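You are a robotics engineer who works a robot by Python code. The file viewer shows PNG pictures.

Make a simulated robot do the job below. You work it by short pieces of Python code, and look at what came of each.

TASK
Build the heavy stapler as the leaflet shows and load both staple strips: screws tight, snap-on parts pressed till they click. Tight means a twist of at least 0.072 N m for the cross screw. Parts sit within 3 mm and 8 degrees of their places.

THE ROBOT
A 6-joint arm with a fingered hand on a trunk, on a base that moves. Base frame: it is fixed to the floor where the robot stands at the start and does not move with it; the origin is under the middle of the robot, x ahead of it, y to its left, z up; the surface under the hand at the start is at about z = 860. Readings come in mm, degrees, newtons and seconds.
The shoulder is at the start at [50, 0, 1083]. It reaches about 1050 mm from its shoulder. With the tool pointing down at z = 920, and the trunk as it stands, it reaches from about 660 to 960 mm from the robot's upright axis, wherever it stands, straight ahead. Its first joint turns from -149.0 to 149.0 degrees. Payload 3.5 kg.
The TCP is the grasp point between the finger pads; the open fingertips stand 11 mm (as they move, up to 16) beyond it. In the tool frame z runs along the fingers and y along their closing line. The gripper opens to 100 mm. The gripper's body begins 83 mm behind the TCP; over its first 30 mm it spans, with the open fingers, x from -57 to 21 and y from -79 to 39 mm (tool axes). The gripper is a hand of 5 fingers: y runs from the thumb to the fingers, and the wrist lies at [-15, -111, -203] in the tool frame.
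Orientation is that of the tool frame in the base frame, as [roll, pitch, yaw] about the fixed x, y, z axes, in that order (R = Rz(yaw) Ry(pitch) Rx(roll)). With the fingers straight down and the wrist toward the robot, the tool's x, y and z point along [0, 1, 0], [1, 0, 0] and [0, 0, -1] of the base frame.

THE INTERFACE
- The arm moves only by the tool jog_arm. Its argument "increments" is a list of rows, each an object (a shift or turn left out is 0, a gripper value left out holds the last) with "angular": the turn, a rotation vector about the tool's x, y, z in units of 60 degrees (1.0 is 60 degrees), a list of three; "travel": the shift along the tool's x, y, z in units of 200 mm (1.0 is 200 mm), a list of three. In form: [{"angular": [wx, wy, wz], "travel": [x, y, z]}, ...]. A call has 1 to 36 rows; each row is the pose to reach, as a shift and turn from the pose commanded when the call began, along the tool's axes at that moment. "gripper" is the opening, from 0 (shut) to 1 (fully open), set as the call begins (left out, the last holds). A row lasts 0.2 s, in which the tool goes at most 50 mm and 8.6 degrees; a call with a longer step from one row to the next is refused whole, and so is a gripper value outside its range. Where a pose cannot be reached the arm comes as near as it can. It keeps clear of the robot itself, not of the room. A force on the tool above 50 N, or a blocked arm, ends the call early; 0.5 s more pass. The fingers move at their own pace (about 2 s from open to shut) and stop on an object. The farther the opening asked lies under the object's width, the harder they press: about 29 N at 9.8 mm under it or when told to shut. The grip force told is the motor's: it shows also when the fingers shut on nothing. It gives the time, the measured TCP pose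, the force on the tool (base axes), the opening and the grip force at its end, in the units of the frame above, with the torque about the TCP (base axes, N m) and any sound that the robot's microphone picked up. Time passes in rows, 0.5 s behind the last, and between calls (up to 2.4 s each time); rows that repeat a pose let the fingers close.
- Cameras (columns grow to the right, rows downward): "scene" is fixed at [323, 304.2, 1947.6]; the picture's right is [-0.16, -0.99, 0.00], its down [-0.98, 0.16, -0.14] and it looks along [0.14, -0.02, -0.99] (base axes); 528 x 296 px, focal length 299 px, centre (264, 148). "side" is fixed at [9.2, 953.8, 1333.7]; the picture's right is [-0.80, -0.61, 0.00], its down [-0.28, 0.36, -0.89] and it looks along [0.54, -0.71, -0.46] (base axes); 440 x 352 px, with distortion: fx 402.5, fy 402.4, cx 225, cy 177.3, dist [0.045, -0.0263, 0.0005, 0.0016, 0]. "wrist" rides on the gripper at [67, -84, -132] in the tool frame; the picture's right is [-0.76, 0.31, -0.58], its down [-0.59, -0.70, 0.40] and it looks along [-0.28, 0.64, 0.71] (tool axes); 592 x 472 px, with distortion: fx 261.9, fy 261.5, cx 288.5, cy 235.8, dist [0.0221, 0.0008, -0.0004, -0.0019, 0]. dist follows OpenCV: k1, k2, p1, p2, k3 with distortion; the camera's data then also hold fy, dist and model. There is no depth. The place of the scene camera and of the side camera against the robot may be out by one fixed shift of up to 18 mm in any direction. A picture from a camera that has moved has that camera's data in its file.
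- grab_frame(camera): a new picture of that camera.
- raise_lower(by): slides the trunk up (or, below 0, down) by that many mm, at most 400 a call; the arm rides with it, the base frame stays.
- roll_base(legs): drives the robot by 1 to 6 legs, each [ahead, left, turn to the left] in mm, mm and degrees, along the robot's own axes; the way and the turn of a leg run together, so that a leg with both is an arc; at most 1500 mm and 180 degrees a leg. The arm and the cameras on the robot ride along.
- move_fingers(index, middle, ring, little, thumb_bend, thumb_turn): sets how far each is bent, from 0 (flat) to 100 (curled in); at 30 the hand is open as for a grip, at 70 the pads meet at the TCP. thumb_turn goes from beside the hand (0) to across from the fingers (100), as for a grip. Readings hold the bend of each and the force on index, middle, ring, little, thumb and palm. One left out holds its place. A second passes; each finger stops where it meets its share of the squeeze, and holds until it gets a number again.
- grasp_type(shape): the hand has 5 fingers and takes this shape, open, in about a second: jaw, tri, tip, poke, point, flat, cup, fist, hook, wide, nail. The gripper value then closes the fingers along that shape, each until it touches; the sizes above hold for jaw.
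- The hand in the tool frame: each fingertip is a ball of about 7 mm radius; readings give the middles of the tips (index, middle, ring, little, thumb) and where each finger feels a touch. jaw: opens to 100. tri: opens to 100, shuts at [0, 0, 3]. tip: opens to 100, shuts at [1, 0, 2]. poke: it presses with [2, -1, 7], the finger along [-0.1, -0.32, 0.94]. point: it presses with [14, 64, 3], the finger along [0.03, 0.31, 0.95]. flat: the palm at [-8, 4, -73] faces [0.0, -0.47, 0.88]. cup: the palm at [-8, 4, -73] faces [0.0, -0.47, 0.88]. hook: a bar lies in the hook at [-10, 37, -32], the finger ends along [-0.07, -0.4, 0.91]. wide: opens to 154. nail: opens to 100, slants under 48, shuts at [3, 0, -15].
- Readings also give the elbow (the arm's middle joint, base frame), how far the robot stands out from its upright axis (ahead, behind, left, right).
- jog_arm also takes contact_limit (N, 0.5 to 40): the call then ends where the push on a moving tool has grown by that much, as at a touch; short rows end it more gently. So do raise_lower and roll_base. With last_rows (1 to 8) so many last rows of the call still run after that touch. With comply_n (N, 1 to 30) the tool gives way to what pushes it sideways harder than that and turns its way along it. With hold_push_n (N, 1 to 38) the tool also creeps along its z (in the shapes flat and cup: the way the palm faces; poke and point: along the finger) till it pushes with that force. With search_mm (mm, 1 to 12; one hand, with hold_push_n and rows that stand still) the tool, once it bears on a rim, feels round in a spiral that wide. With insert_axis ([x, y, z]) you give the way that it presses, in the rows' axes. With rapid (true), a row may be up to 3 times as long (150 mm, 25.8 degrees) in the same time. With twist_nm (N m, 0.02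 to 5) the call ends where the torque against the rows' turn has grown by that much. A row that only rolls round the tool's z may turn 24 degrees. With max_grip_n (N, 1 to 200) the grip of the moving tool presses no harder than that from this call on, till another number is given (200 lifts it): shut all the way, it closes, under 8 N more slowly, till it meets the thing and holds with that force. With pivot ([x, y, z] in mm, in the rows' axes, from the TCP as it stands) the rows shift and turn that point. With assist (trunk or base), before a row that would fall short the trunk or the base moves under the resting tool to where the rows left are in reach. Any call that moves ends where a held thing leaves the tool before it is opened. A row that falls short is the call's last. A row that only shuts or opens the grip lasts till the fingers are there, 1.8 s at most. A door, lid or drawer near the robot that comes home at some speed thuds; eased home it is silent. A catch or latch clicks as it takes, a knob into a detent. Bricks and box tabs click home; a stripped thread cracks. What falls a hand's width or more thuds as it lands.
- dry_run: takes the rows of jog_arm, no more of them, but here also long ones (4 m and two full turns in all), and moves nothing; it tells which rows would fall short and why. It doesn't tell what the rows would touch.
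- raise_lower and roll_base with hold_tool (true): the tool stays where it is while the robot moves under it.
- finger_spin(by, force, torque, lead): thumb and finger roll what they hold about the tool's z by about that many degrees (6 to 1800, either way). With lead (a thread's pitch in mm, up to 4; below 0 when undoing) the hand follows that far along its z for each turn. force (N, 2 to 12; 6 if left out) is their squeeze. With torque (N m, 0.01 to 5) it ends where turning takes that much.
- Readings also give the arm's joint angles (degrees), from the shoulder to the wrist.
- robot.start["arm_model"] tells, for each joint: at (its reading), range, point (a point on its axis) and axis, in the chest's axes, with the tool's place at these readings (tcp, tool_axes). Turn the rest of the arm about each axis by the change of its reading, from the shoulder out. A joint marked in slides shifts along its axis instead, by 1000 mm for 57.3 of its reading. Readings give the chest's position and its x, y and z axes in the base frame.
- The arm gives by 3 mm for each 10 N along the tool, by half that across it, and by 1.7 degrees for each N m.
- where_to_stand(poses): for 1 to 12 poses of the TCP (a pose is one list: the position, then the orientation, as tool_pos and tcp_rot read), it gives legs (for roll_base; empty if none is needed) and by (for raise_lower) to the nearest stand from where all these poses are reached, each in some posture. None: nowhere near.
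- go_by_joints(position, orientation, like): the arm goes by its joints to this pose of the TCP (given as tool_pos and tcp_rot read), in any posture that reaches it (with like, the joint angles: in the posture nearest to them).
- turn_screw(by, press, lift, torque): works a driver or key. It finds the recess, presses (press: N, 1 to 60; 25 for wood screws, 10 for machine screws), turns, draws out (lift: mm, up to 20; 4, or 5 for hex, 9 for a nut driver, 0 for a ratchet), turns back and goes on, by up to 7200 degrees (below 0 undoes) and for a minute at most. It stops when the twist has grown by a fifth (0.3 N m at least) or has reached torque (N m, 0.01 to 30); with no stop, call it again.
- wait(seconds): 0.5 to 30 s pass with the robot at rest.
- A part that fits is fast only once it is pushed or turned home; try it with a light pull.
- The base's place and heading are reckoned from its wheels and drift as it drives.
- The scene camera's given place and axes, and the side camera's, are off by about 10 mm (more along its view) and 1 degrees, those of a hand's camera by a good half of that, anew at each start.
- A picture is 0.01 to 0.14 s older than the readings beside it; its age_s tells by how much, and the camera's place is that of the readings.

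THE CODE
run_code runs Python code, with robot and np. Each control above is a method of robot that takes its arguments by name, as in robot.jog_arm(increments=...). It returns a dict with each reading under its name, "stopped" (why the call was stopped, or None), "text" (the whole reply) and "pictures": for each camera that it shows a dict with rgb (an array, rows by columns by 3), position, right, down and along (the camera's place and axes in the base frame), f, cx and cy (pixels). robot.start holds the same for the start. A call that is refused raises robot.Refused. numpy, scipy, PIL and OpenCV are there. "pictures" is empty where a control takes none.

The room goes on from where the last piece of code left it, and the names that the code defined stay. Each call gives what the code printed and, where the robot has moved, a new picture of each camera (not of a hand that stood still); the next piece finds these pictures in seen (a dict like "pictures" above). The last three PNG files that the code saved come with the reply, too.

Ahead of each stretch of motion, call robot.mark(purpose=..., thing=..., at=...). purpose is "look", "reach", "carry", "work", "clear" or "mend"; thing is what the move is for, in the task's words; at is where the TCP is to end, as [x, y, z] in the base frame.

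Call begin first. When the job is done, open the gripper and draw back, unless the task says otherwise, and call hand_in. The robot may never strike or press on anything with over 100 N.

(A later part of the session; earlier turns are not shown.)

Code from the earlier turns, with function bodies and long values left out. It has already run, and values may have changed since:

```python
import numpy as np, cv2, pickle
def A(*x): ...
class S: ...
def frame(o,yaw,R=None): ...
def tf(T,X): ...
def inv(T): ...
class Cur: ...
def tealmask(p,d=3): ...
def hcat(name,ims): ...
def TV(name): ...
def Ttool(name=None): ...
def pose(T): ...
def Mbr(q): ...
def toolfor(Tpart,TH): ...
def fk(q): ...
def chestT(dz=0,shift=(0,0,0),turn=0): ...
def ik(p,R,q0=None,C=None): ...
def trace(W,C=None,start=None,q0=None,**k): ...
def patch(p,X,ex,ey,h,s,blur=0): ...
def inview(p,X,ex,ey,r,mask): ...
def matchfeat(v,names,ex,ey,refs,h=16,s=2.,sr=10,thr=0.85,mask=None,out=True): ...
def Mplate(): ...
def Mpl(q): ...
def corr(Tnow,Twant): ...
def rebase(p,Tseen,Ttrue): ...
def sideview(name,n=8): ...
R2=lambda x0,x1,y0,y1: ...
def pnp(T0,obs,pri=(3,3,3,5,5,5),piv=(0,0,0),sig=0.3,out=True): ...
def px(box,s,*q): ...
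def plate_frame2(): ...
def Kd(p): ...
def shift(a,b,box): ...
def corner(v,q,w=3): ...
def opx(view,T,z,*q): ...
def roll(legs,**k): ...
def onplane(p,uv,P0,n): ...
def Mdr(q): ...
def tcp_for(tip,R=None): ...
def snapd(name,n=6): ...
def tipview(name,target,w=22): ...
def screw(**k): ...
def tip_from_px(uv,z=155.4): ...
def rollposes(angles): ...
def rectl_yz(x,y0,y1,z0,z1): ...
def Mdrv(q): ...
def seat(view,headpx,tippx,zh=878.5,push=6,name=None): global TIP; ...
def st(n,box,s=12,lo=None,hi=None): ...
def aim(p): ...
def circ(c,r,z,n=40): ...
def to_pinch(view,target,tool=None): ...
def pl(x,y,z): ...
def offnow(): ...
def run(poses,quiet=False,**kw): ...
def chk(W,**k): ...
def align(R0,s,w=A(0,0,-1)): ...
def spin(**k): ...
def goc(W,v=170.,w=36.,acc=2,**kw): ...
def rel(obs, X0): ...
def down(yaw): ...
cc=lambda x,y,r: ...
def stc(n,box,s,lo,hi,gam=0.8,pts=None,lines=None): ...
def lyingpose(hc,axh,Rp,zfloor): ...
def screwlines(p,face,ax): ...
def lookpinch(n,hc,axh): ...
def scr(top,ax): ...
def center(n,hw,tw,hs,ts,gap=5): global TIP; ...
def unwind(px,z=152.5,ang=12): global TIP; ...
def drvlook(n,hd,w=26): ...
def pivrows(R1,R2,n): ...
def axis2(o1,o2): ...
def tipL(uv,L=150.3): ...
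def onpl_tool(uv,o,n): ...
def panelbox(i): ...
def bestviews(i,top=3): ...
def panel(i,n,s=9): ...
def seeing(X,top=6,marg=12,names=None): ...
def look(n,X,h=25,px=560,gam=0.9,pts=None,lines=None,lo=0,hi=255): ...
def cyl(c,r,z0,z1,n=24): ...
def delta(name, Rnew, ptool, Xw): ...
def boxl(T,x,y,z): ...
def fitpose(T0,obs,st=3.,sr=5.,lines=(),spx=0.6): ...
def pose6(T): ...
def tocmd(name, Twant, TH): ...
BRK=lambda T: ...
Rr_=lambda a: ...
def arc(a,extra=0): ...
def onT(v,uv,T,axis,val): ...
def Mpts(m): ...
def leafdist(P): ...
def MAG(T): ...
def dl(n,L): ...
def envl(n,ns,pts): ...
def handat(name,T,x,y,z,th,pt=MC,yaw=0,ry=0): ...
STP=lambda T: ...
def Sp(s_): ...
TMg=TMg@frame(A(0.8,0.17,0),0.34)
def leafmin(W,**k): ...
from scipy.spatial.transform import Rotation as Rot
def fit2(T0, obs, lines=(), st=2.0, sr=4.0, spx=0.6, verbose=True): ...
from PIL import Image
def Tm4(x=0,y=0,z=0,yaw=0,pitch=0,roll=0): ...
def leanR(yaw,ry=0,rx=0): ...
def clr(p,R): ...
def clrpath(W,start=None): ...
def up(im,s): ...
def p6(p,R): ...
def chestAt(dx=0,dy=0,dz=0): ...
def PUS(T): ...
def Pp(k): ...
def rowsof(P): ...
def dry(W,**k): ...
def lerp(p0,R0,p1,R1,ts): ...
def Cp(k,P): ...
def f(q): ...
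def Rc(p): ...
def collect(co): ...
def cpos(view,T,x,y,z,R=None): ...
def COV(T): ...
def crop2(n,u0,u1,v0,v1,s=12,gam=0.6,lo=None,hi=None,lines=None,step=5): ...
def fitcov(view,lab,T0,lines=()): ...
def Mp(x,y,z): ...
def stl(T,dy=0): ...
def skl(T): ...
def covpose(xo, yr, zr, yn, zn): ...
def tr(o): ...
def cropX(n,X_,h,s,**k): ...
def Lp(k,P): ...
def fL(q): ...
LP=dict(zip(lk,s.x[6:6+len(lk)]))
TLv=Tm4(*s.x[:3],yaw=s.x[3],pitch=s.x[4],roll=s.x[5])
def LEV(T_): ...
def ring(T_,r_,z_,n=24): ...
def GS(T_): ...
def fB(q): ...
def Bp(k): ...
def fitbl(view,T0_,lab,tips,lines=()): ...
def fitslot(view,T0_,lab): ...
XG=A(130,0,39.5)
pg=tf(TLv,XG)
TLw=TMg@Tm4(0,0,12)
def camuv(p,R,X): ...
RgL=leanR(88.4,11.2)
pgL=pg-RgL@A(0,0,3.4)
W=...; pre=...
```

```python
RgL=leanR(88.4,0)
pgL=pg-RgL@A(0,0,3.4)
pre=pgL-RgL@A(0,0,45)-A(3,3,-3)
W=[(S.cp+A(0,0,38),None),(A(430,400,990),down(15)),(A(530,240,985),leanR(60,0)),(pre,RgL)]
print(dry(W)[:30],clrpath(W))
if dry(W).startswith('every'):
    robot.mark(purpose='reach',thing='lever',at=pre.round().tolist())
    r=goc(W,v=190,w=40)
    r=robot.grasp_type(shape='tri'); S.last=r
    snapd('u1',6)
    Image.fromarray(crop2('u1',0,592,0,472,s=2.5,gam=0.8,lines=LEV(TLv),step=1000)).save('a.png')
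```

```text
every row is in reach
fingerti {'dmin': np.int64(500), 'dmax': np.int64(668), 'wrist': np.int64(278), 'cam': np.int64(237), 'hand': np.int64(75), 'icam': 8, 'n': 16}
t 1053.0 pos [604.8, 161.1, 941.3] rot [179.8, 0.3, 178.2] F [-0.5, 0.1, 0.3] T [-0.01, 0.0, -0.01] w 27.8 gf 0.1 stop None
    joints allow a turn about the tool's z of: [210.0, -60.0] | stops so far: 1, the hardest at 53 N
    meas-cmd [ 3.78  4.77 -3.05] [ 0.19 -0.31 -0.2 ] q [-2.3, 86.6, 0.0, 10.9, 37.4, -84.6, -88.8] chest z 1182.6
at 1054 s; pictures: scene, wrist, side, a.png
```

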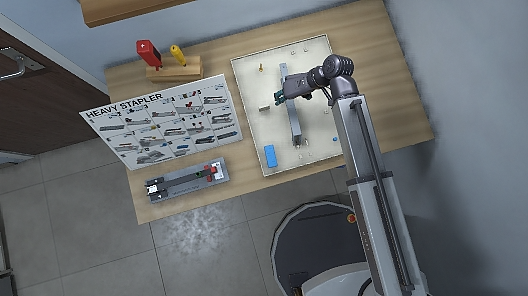

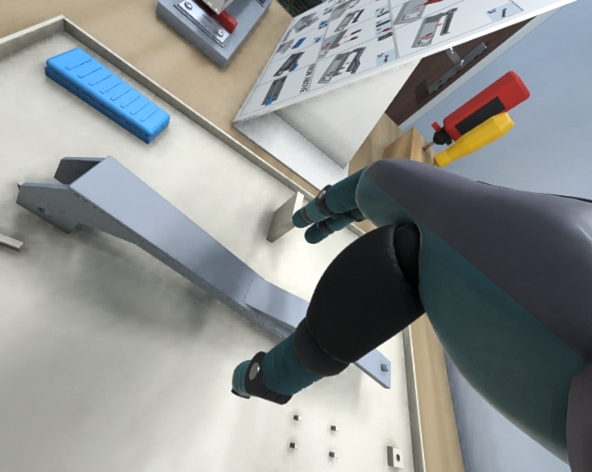

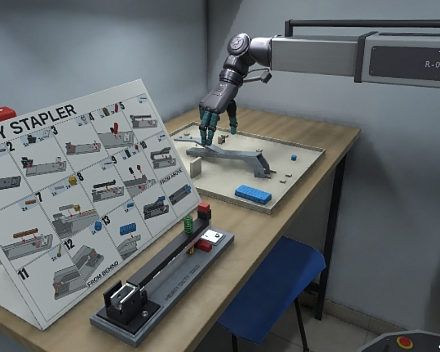

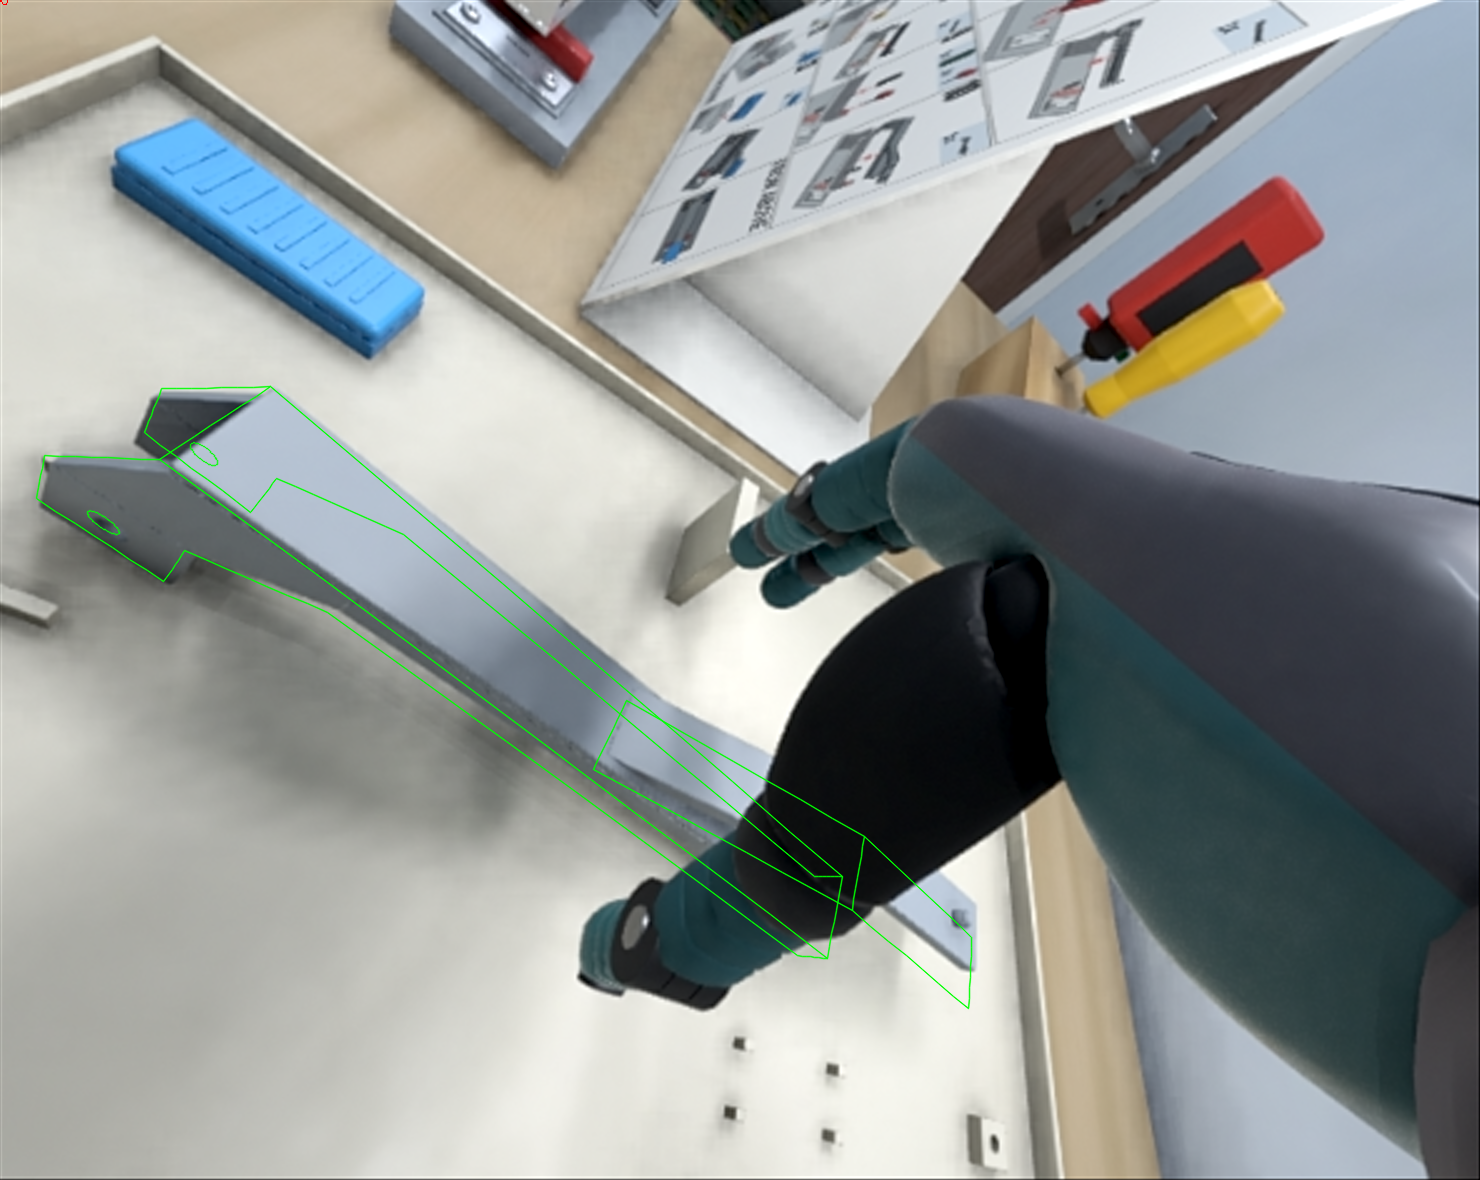

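```python
Image.fromarray(crop2('u1',5,135,145,255,s=11,gam=0.7,step=10)).save('a.png')
Image.fromarray(crop2('u1',200,400,255,405,s=7.5,gam=0.8,step=10)).save('b.png')
```

```text
at 1054 s; pictures: a.png, b.png
```

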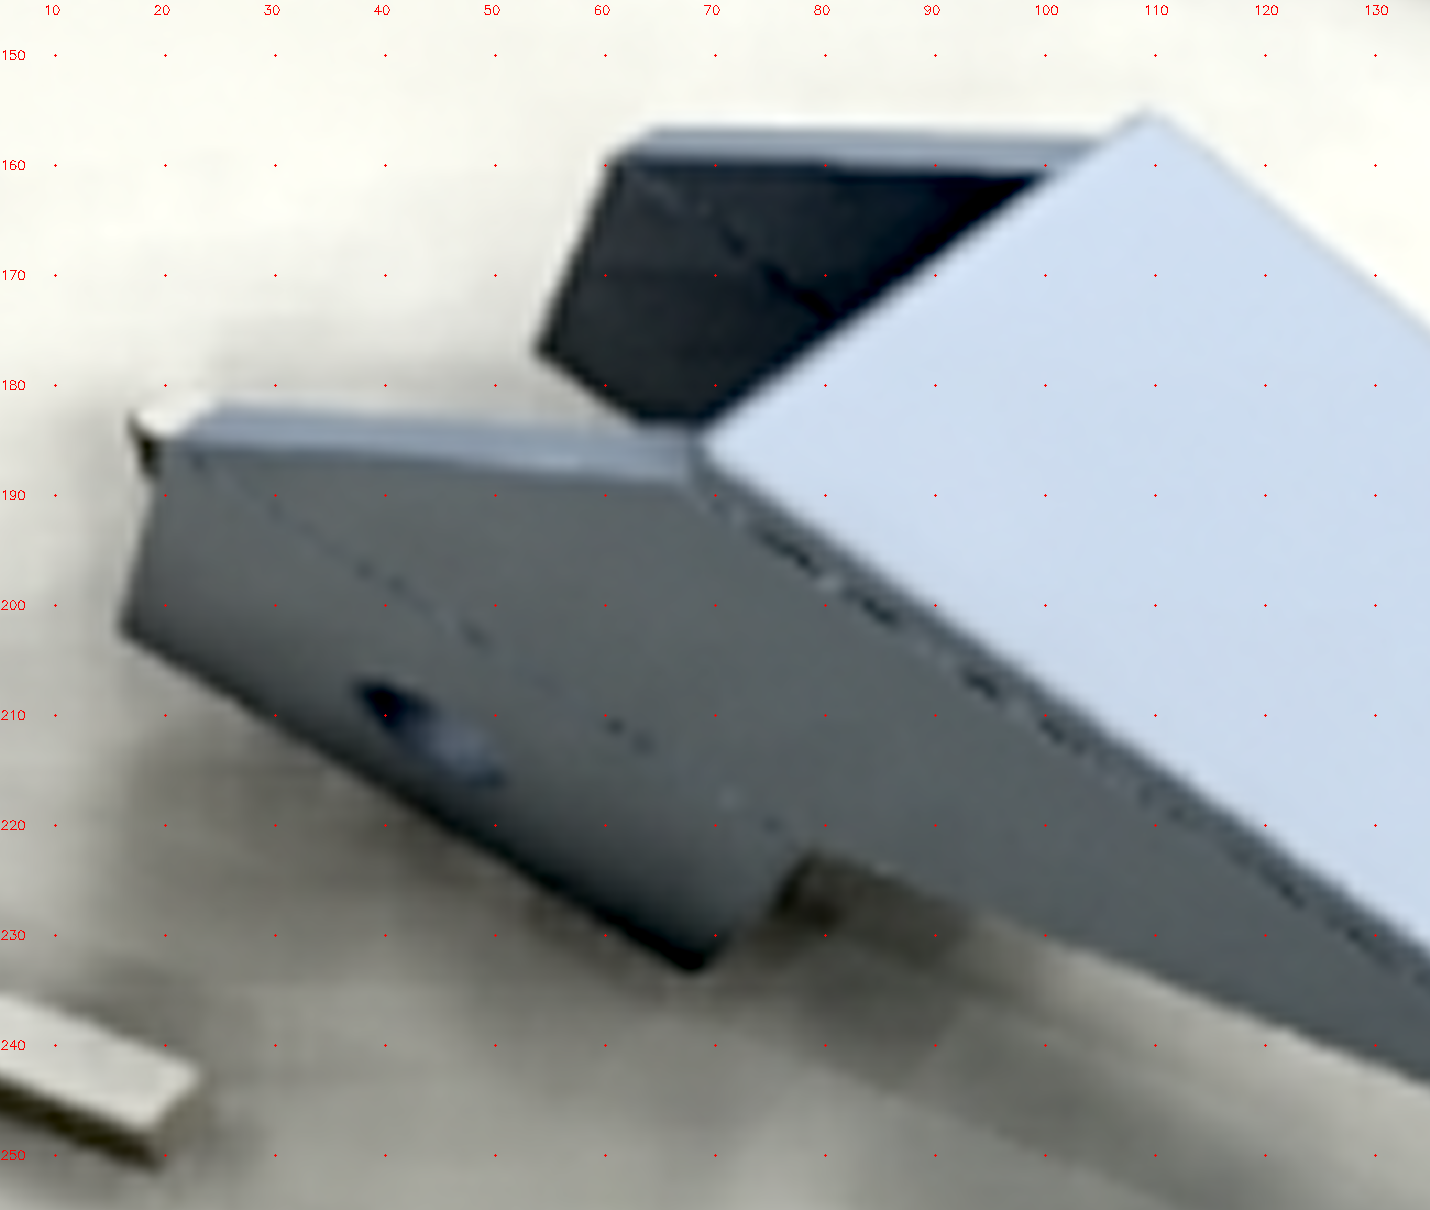

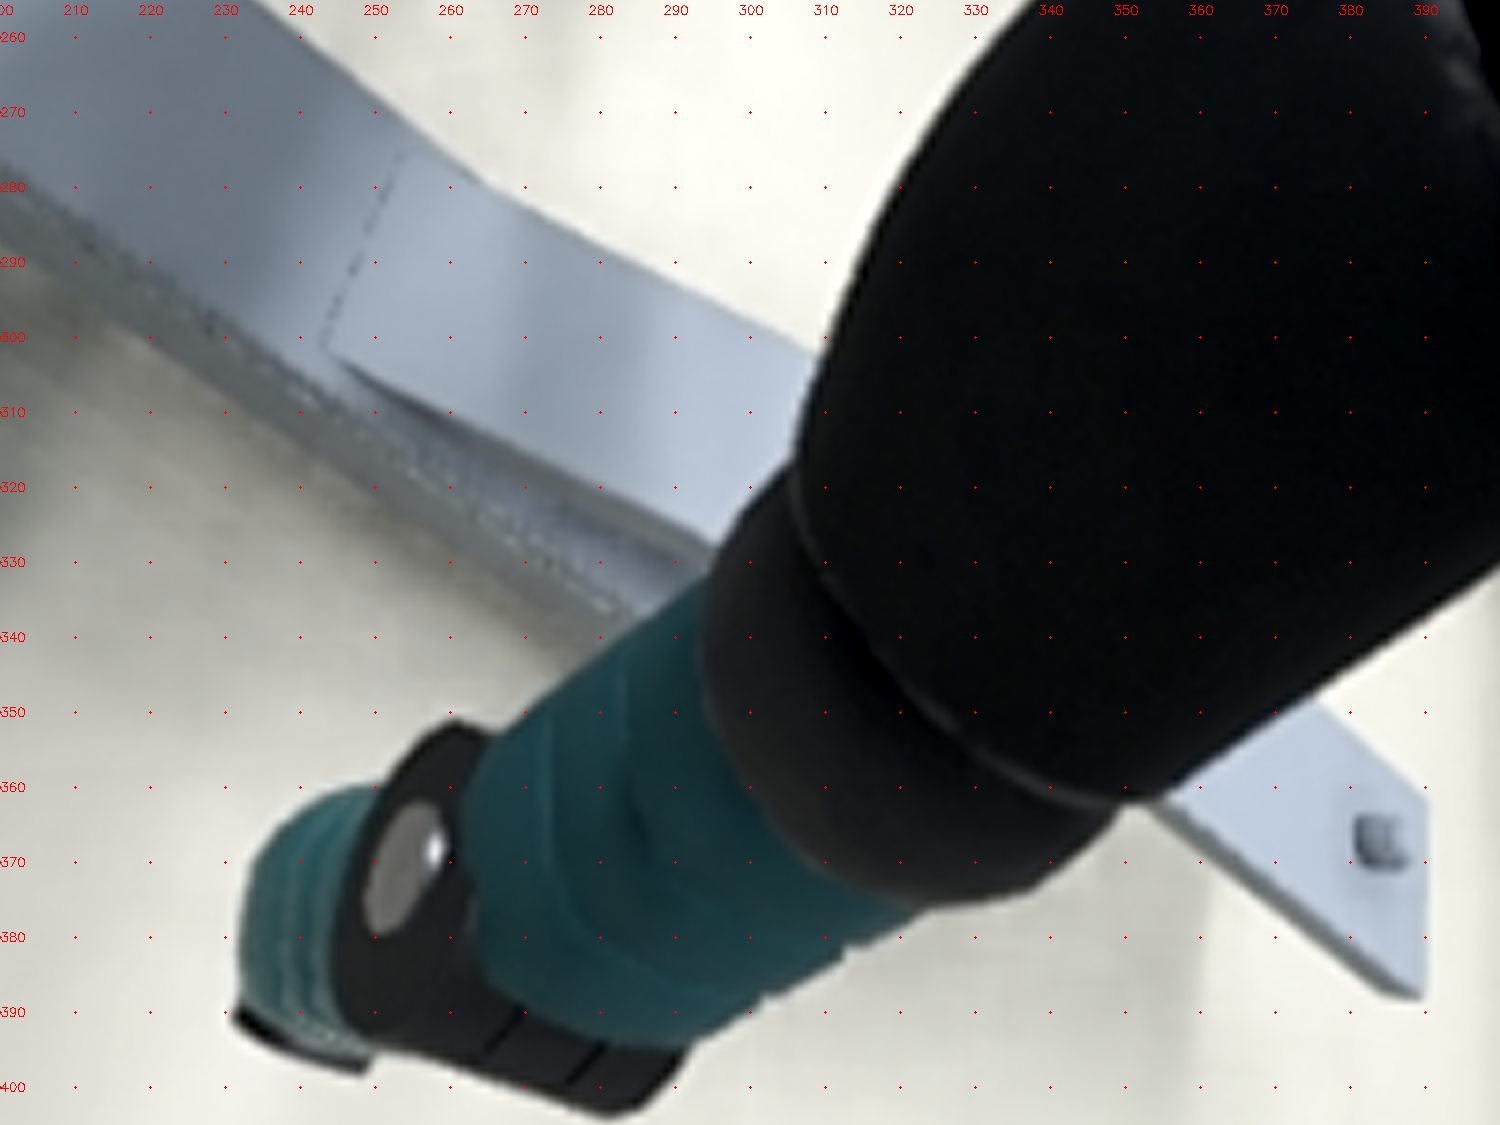

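```python
w_=LP['w']
obsL=[('u1',Lp('A',LP),(15.8,202.6)),('u1',Lp('B',LP),(68.7,233.7)),('u1',Lp('C',LP),(79,222.3)),('u1',Lp('D',LP),(20.2,185)),('u1',Lp('D+',LP),(64.7,156.5)),
('u1',Lp('E',LP),(68.3,185.4)),('u1',Lp('E+',LP),(109.3,154.6)),('u1',Lp('H',LP),(43.8,211.7)),('u1',Lp('T',LP),(390,388)),('u1',Lp('T+',LP),(390.3,361.6)),('u1',Lp('R0',LP),(242.7,301)),('u1',Lp('R0+',LP),(253.7,275))]
TLv2=fit2(TLv,obsL,st=(6,6,3),sr=(1,1,6),spx=0.7)
print(pose6(TLv2))
Image.fromarray(crop2('u1',0,420,130,420,s=3.6,gam=0.8,lines=LEV(TLv2),step=1000)).save('a.png')
```

```text
dq [ 1.16 -0.36  0.29 -0.78 -0.13  2.47] sd [0.12 0.25 0.57 0.37 0.17 0.14] res [ 0.3 -0.2  0.1  0.3 -1.2 -0.8  0.   0.2 -0.1  0.3 -0.   0.   0.2  0.2  0.4 -0.4 -0.1  0.2 -0.1 -0.5 -0.   0.8  0.6 -0.3]
[470.07 162.82 879.42  -0.27  11.04   0.88]
at 1054 s; pictures: a.png
```

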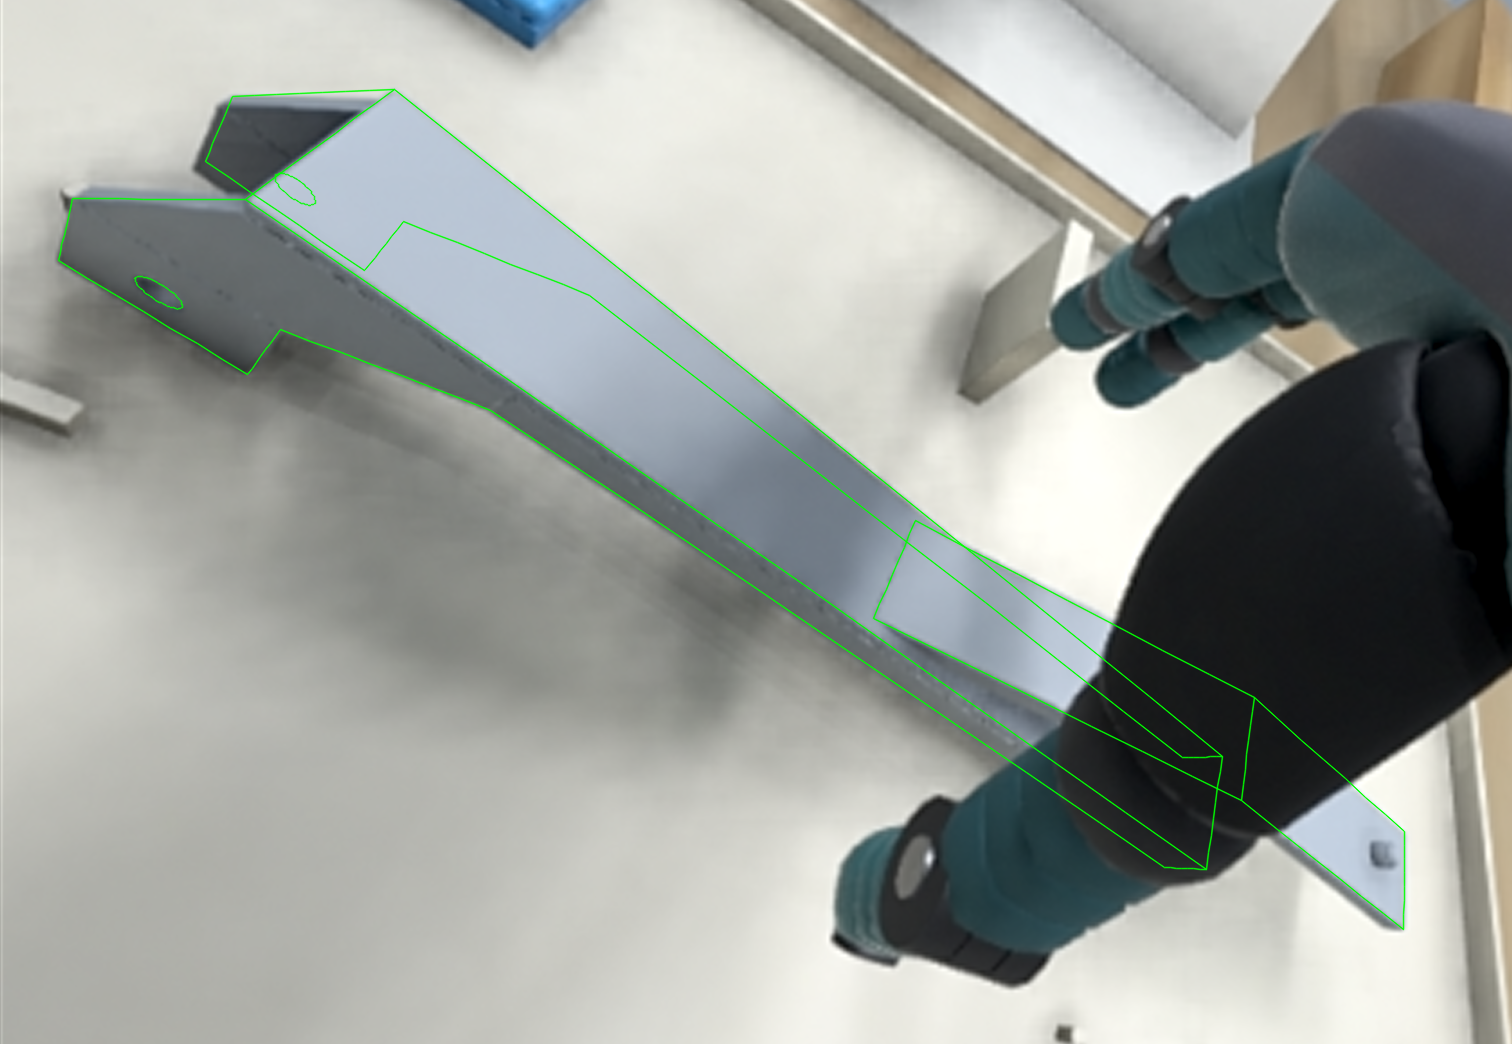

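```python
XG=A(126,0,39.3)
pg=tf(TLv2,XG)
RgL=leanR(91.0,0)
p=delta('u1',RgL,A(0,0,3.4),pg); print(pg,p,S.cp)
W=[(A(p[0],p[1],S.cp[2]-12),RgL),(p,RgL)]
print(dry(W)[:30])
robot.mark(purpose='reach',thing='lever',at=pg.round().tolist())
r=goc(W,v=45,w=20,gripper=0.46,max_grip_n=200)
snapd('u2',6)
Image.fromarray(crop2('u2',0,420,100,420,s=3.6,gam=0.8,lines=LEV(TLv2),step=1000)).save('a.png')
print(np.array(S.last['fingertips']).round(1))
```

```text
[601.25 165.02 893.87] [596.18 160.58 900.02] [601.02 156.33 944.35]
every row is in reach
fingerti
t 1056.0 pos [599.4, 164.0, 897.1] rot [179.8, -0.1, -179.1] F [-0.2, 0.4, -0.9] T [0.0, 0.03, -0.03] w 46.3 gf 0.0 stop None
    joints allow a turn about the tool's z of: [220.0, -60.0] | stops so far: 1, the hardest at 53 N
    meas-cmd [ 3.22  3.42 -2.92] [ 0.2  0.1 -0.1] q [-2.7, 82.9, 0.0, 11.2, 37.5, -83.3, -92.7] chest z 1182.6
[[  9.   29.2   3.7]
 [ -9.4  30.3   3.9]
 [-22.5 -16.6 -39.8]
 [-32.7 -16.2 -47.8]
 [ -0.5 -30.8   2.7]]
at 1056 s; pictures: scene, wrist, side, a.png
```

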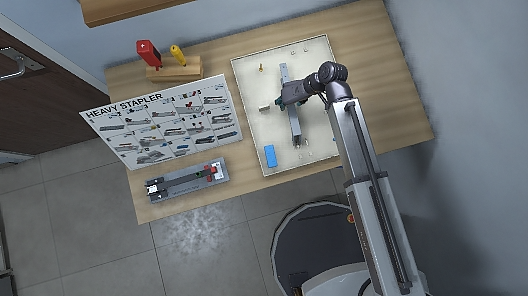

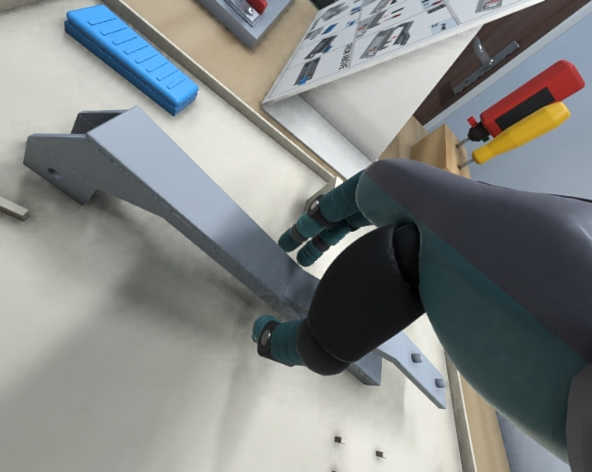

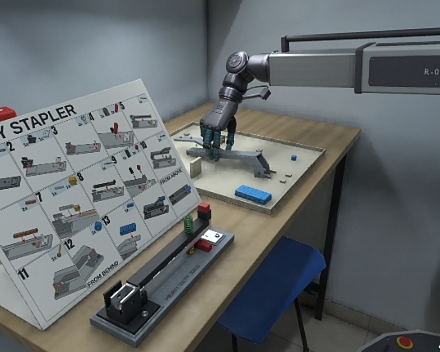

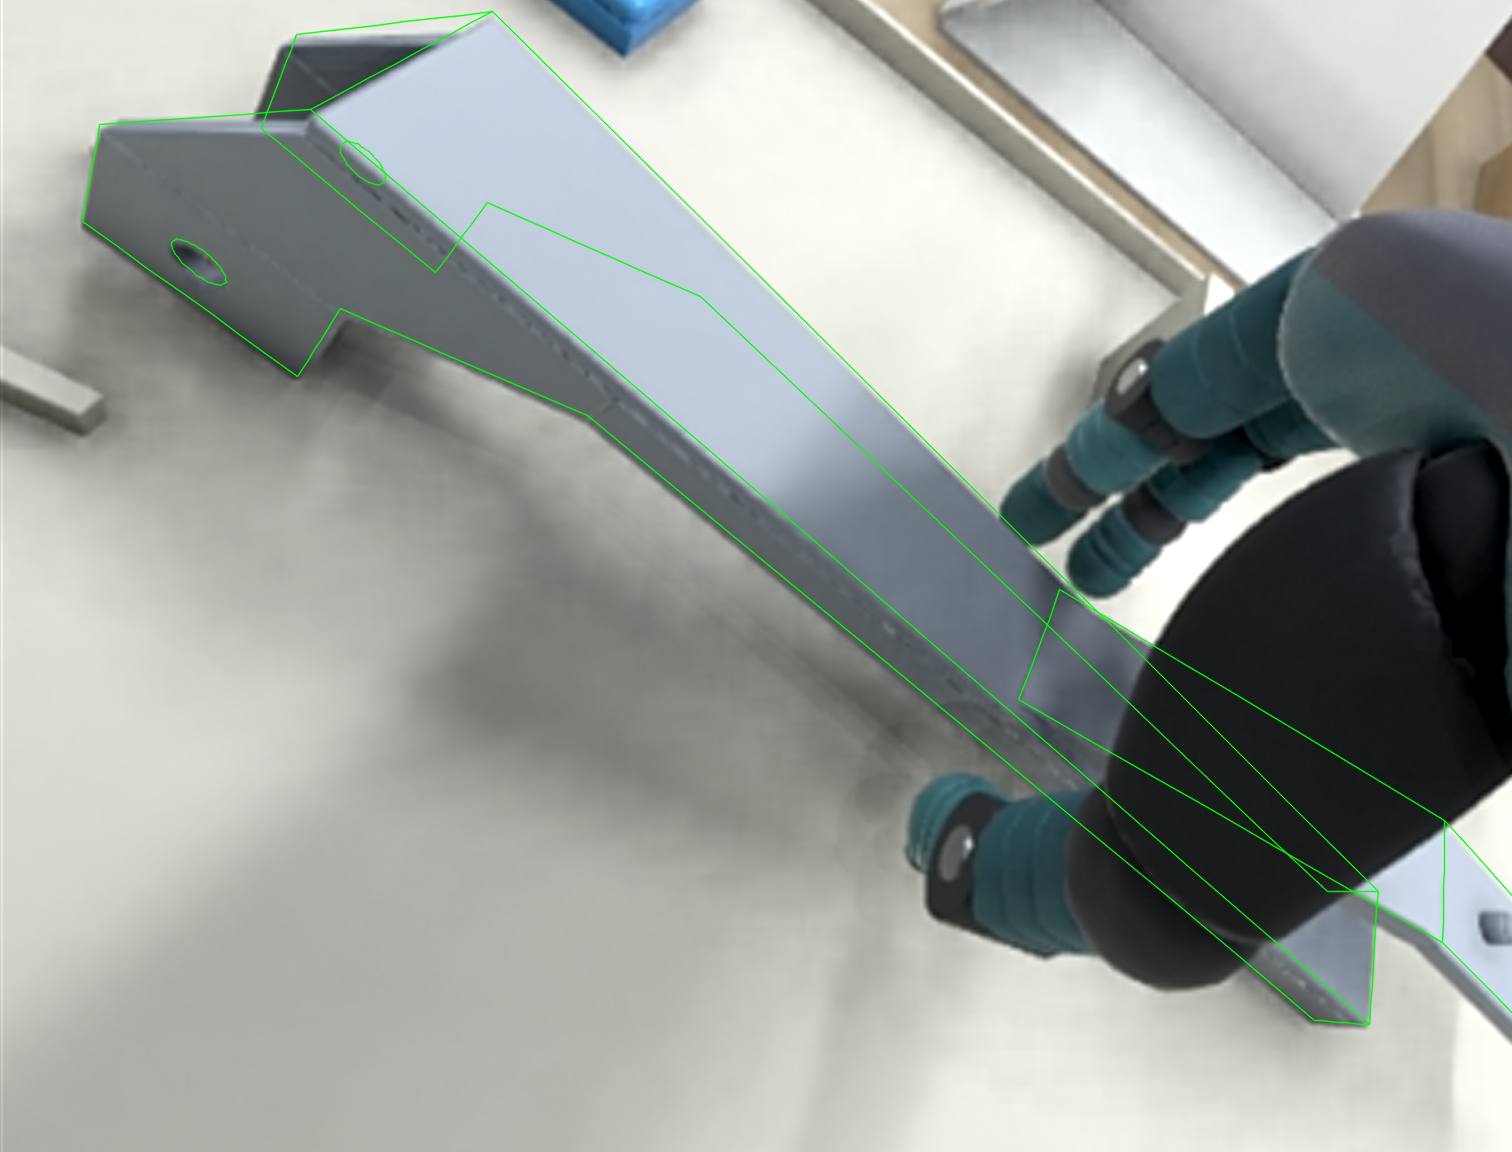

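```python
T=Ttool('u2'); print(tf(inv(TLv2)@T,np.array(S.last['fingertips'])).round(1))
robot.mark(purpose='reach',thing='lever',at=pg.round().tolist())
r=run([(S.cp+A(0.5,0.3,-0.5),S.cR)]*2,gripper=0.0)
print(np.array(S.last['fingertips']).round(1),r['finger forces'],r['touch'])
snapd('u3',6)
Image.fromarray(crop2('u3',0,460,90,420,s=3.3,gam=0.8,lines=LEV(TLv2),step=1000)).save('a.png')
```

```text
[[116.2  28.3  37. ]
 [134.3  29.4  40.3]
 [138.9 -17.8  85.3]
 [147.4 -17.5  95.1]
 [125.4 -31.7  39.3]]
t 1057.9 pos [597.0, 164.6, 896.3] rot [179.9, -0.3, -179.2] F [0.1, 0.1, -1.0] T [-0.02, 0.03, -0.02] w 19.4 gf 28.7 stop None
    touch: [[7.4, 11.6, 3.7], [-7.8, 12.5, 3.0], -, -, [-1.1, -16.6, 2.7]] | joints allow a turn about the tool's z of: [220.0, -60.0] | stops so far: 1, the hardest at 53 N
    meas-cmd [ 0.32  3.72 -3.22] [ 0.1  0.3 -0.2] q [-2.7, 82.8, 0.0, 11.2, 37.5, -83.2, -92.6] chest z 1182.6
[[  6.5  15.9   4.2]
 [ -8.1  16.2   2.8]
 [-23.  -19.3 -48.9]
 [-30.8 -17.8 -56.9]
 [ -1.  -22.1   2.7]] [14.5, 13.1, 0.1, 0.1, 27.6, 0.1] [[7.4, 11.6, 3.7], [-7.8, 12.5, 3.0], None, None, [-1.1, -16.6, 2.7]]
at 1058 s; pictures: scene, wrist, side, a.png
```

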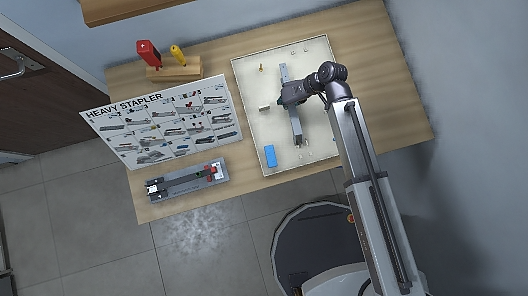

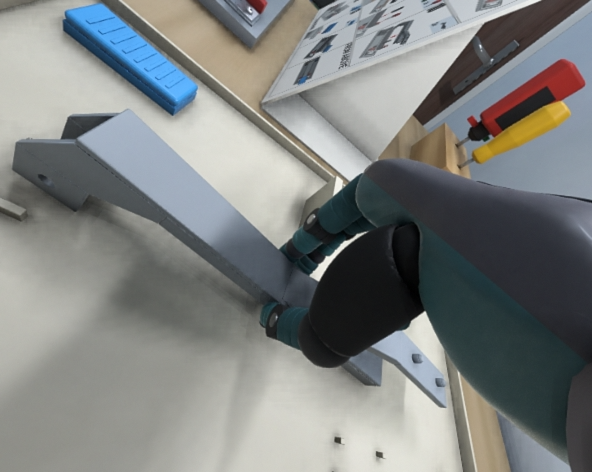

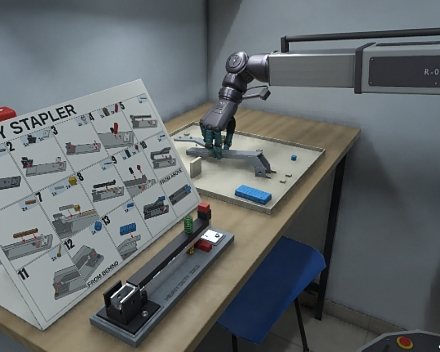

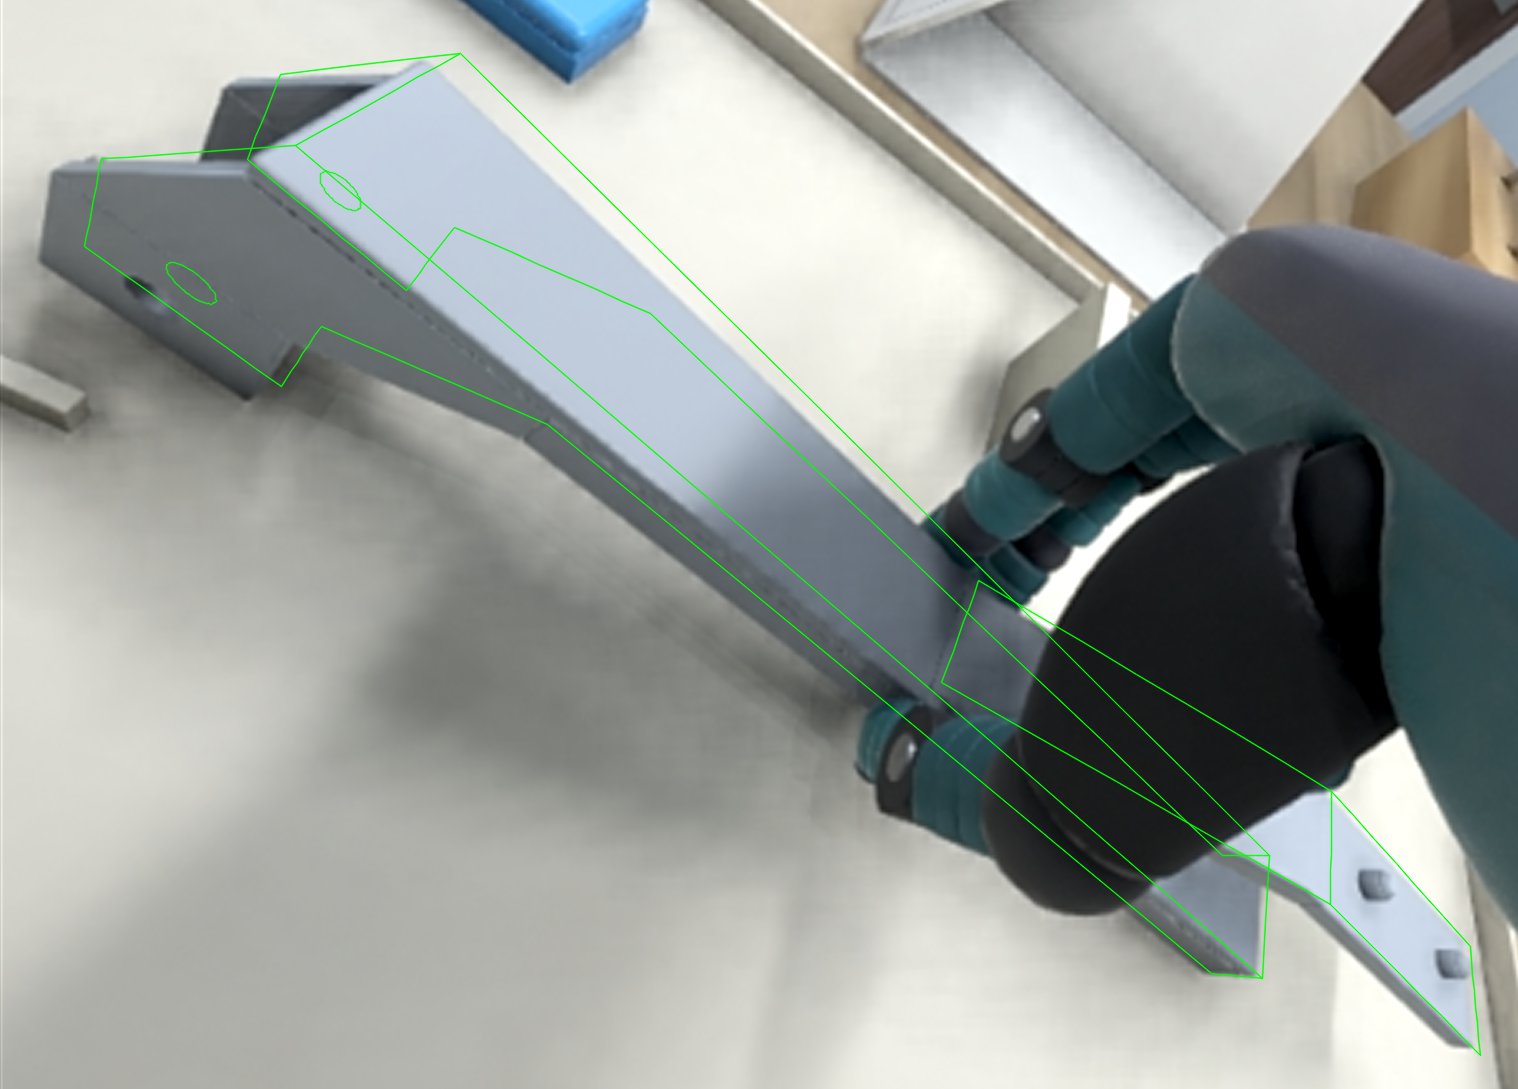

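```python
robot.mark(purpose='carry',thing='lever',at=[600,165,955])
W=[(S.cp+A(0,0,8),None,25),(S.cp+A(0,0,58),None,70)]
print(dry(W)[:30])
r=goc(W,v=70)
print(np.array(S.last['fingertips']).round(1),r['finger forces'],r['touch'])
snapd('u4',6)
TH0=inv(Ttool('u3'))@TLv2
Image.fromarray(crop2('u4',0,460,90,420,s=3.3,gam=0.8,lines=LEV(Ttool('u4')@TH0),step=1000)).save('a.png')
```

```text
every row is in reach
fingerti
t 1059.9 pos [600.9, 164.6, 955.2] rot [179.9, -0.3, -179.2] F [0.4, -0.1, -1.5] T [-0.04, 0.02, -0.02] w 18.5 gf 28.7 stop None
    touch: [[6.4, 12.1, 4.0], [-8.1, 11.3, 3.7], -, -, [0.3, -16.5, 2.7]] | joints allow a turn about the tool's z of: [210.0, -50.0] | stops so far: 1, the hardest at 53 N
    meas-cmd [ 4.22  3.72 -2.32] [ 0.1  0.3 -0.2] q [-2.7, 87.8, 0.0, 11.0, 37.2, -87.1, -89.6] chest z 1182.6
[[  6.4  15.4   3.7]
 [ -8.1  16.2   2.8]
 [-23.3 -18.9 -55.1]
 [-30.7 -17.3 -63.2]
 [ -0.2 -22.1   2.9]] [14.2, 13.2, 0.0, 0.1, 27.3, 0.1] [[6.4, 12.1, 4.0], [-8.1, 11.3, 3.7], None, None, [0.3, -16.5, 2.7]]
at 1060 s; pictures: scene, wrist, side, a.png
```

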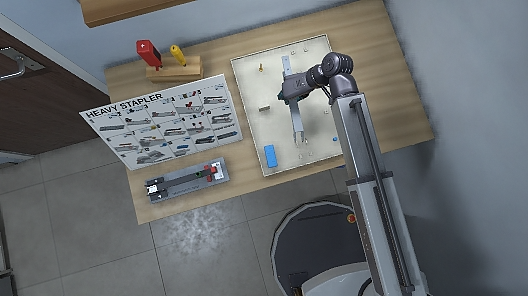

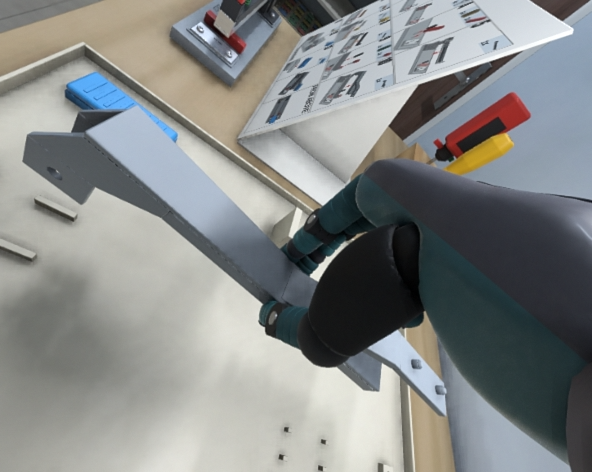

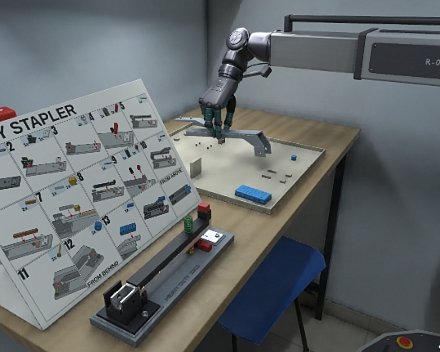

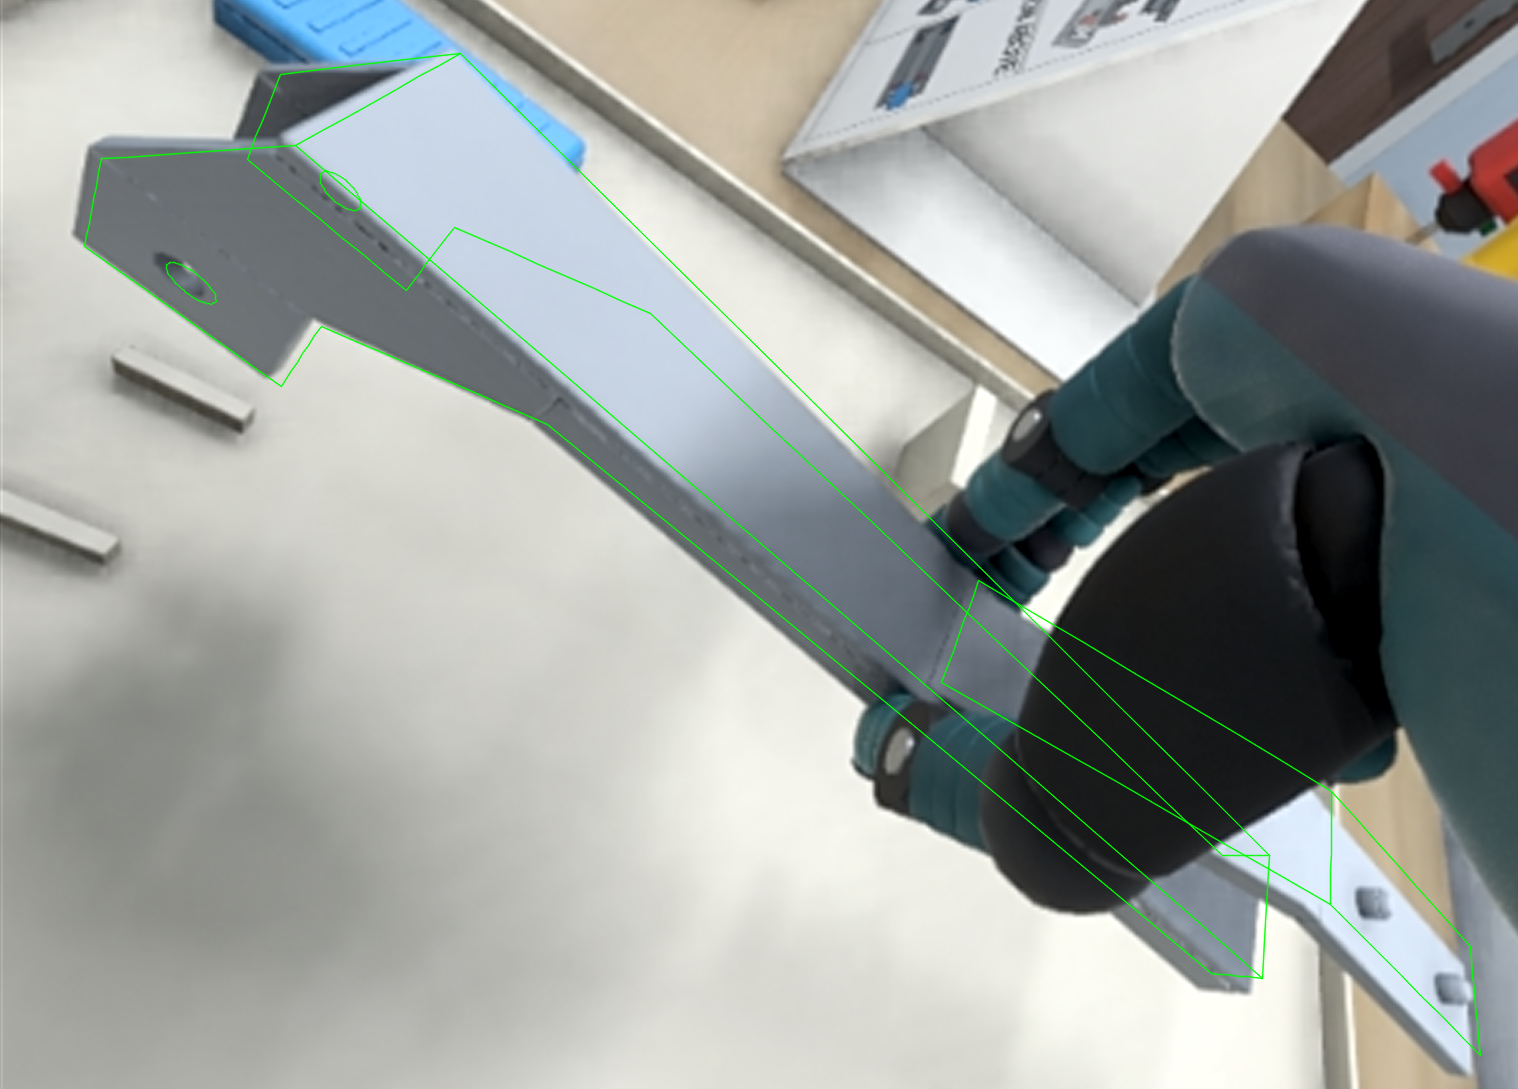

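```python
Image.fromarray(crop2('u4',15,175,100,230,s=9,gam=0.7,step=10)).save('a.png')
Image.fromarray(crop2('u4',340,460,325,425,s=11,gam=0.8,step=10)).save('b.png')
```

```text
at 1060 s; pictures: a.png, b.png
```

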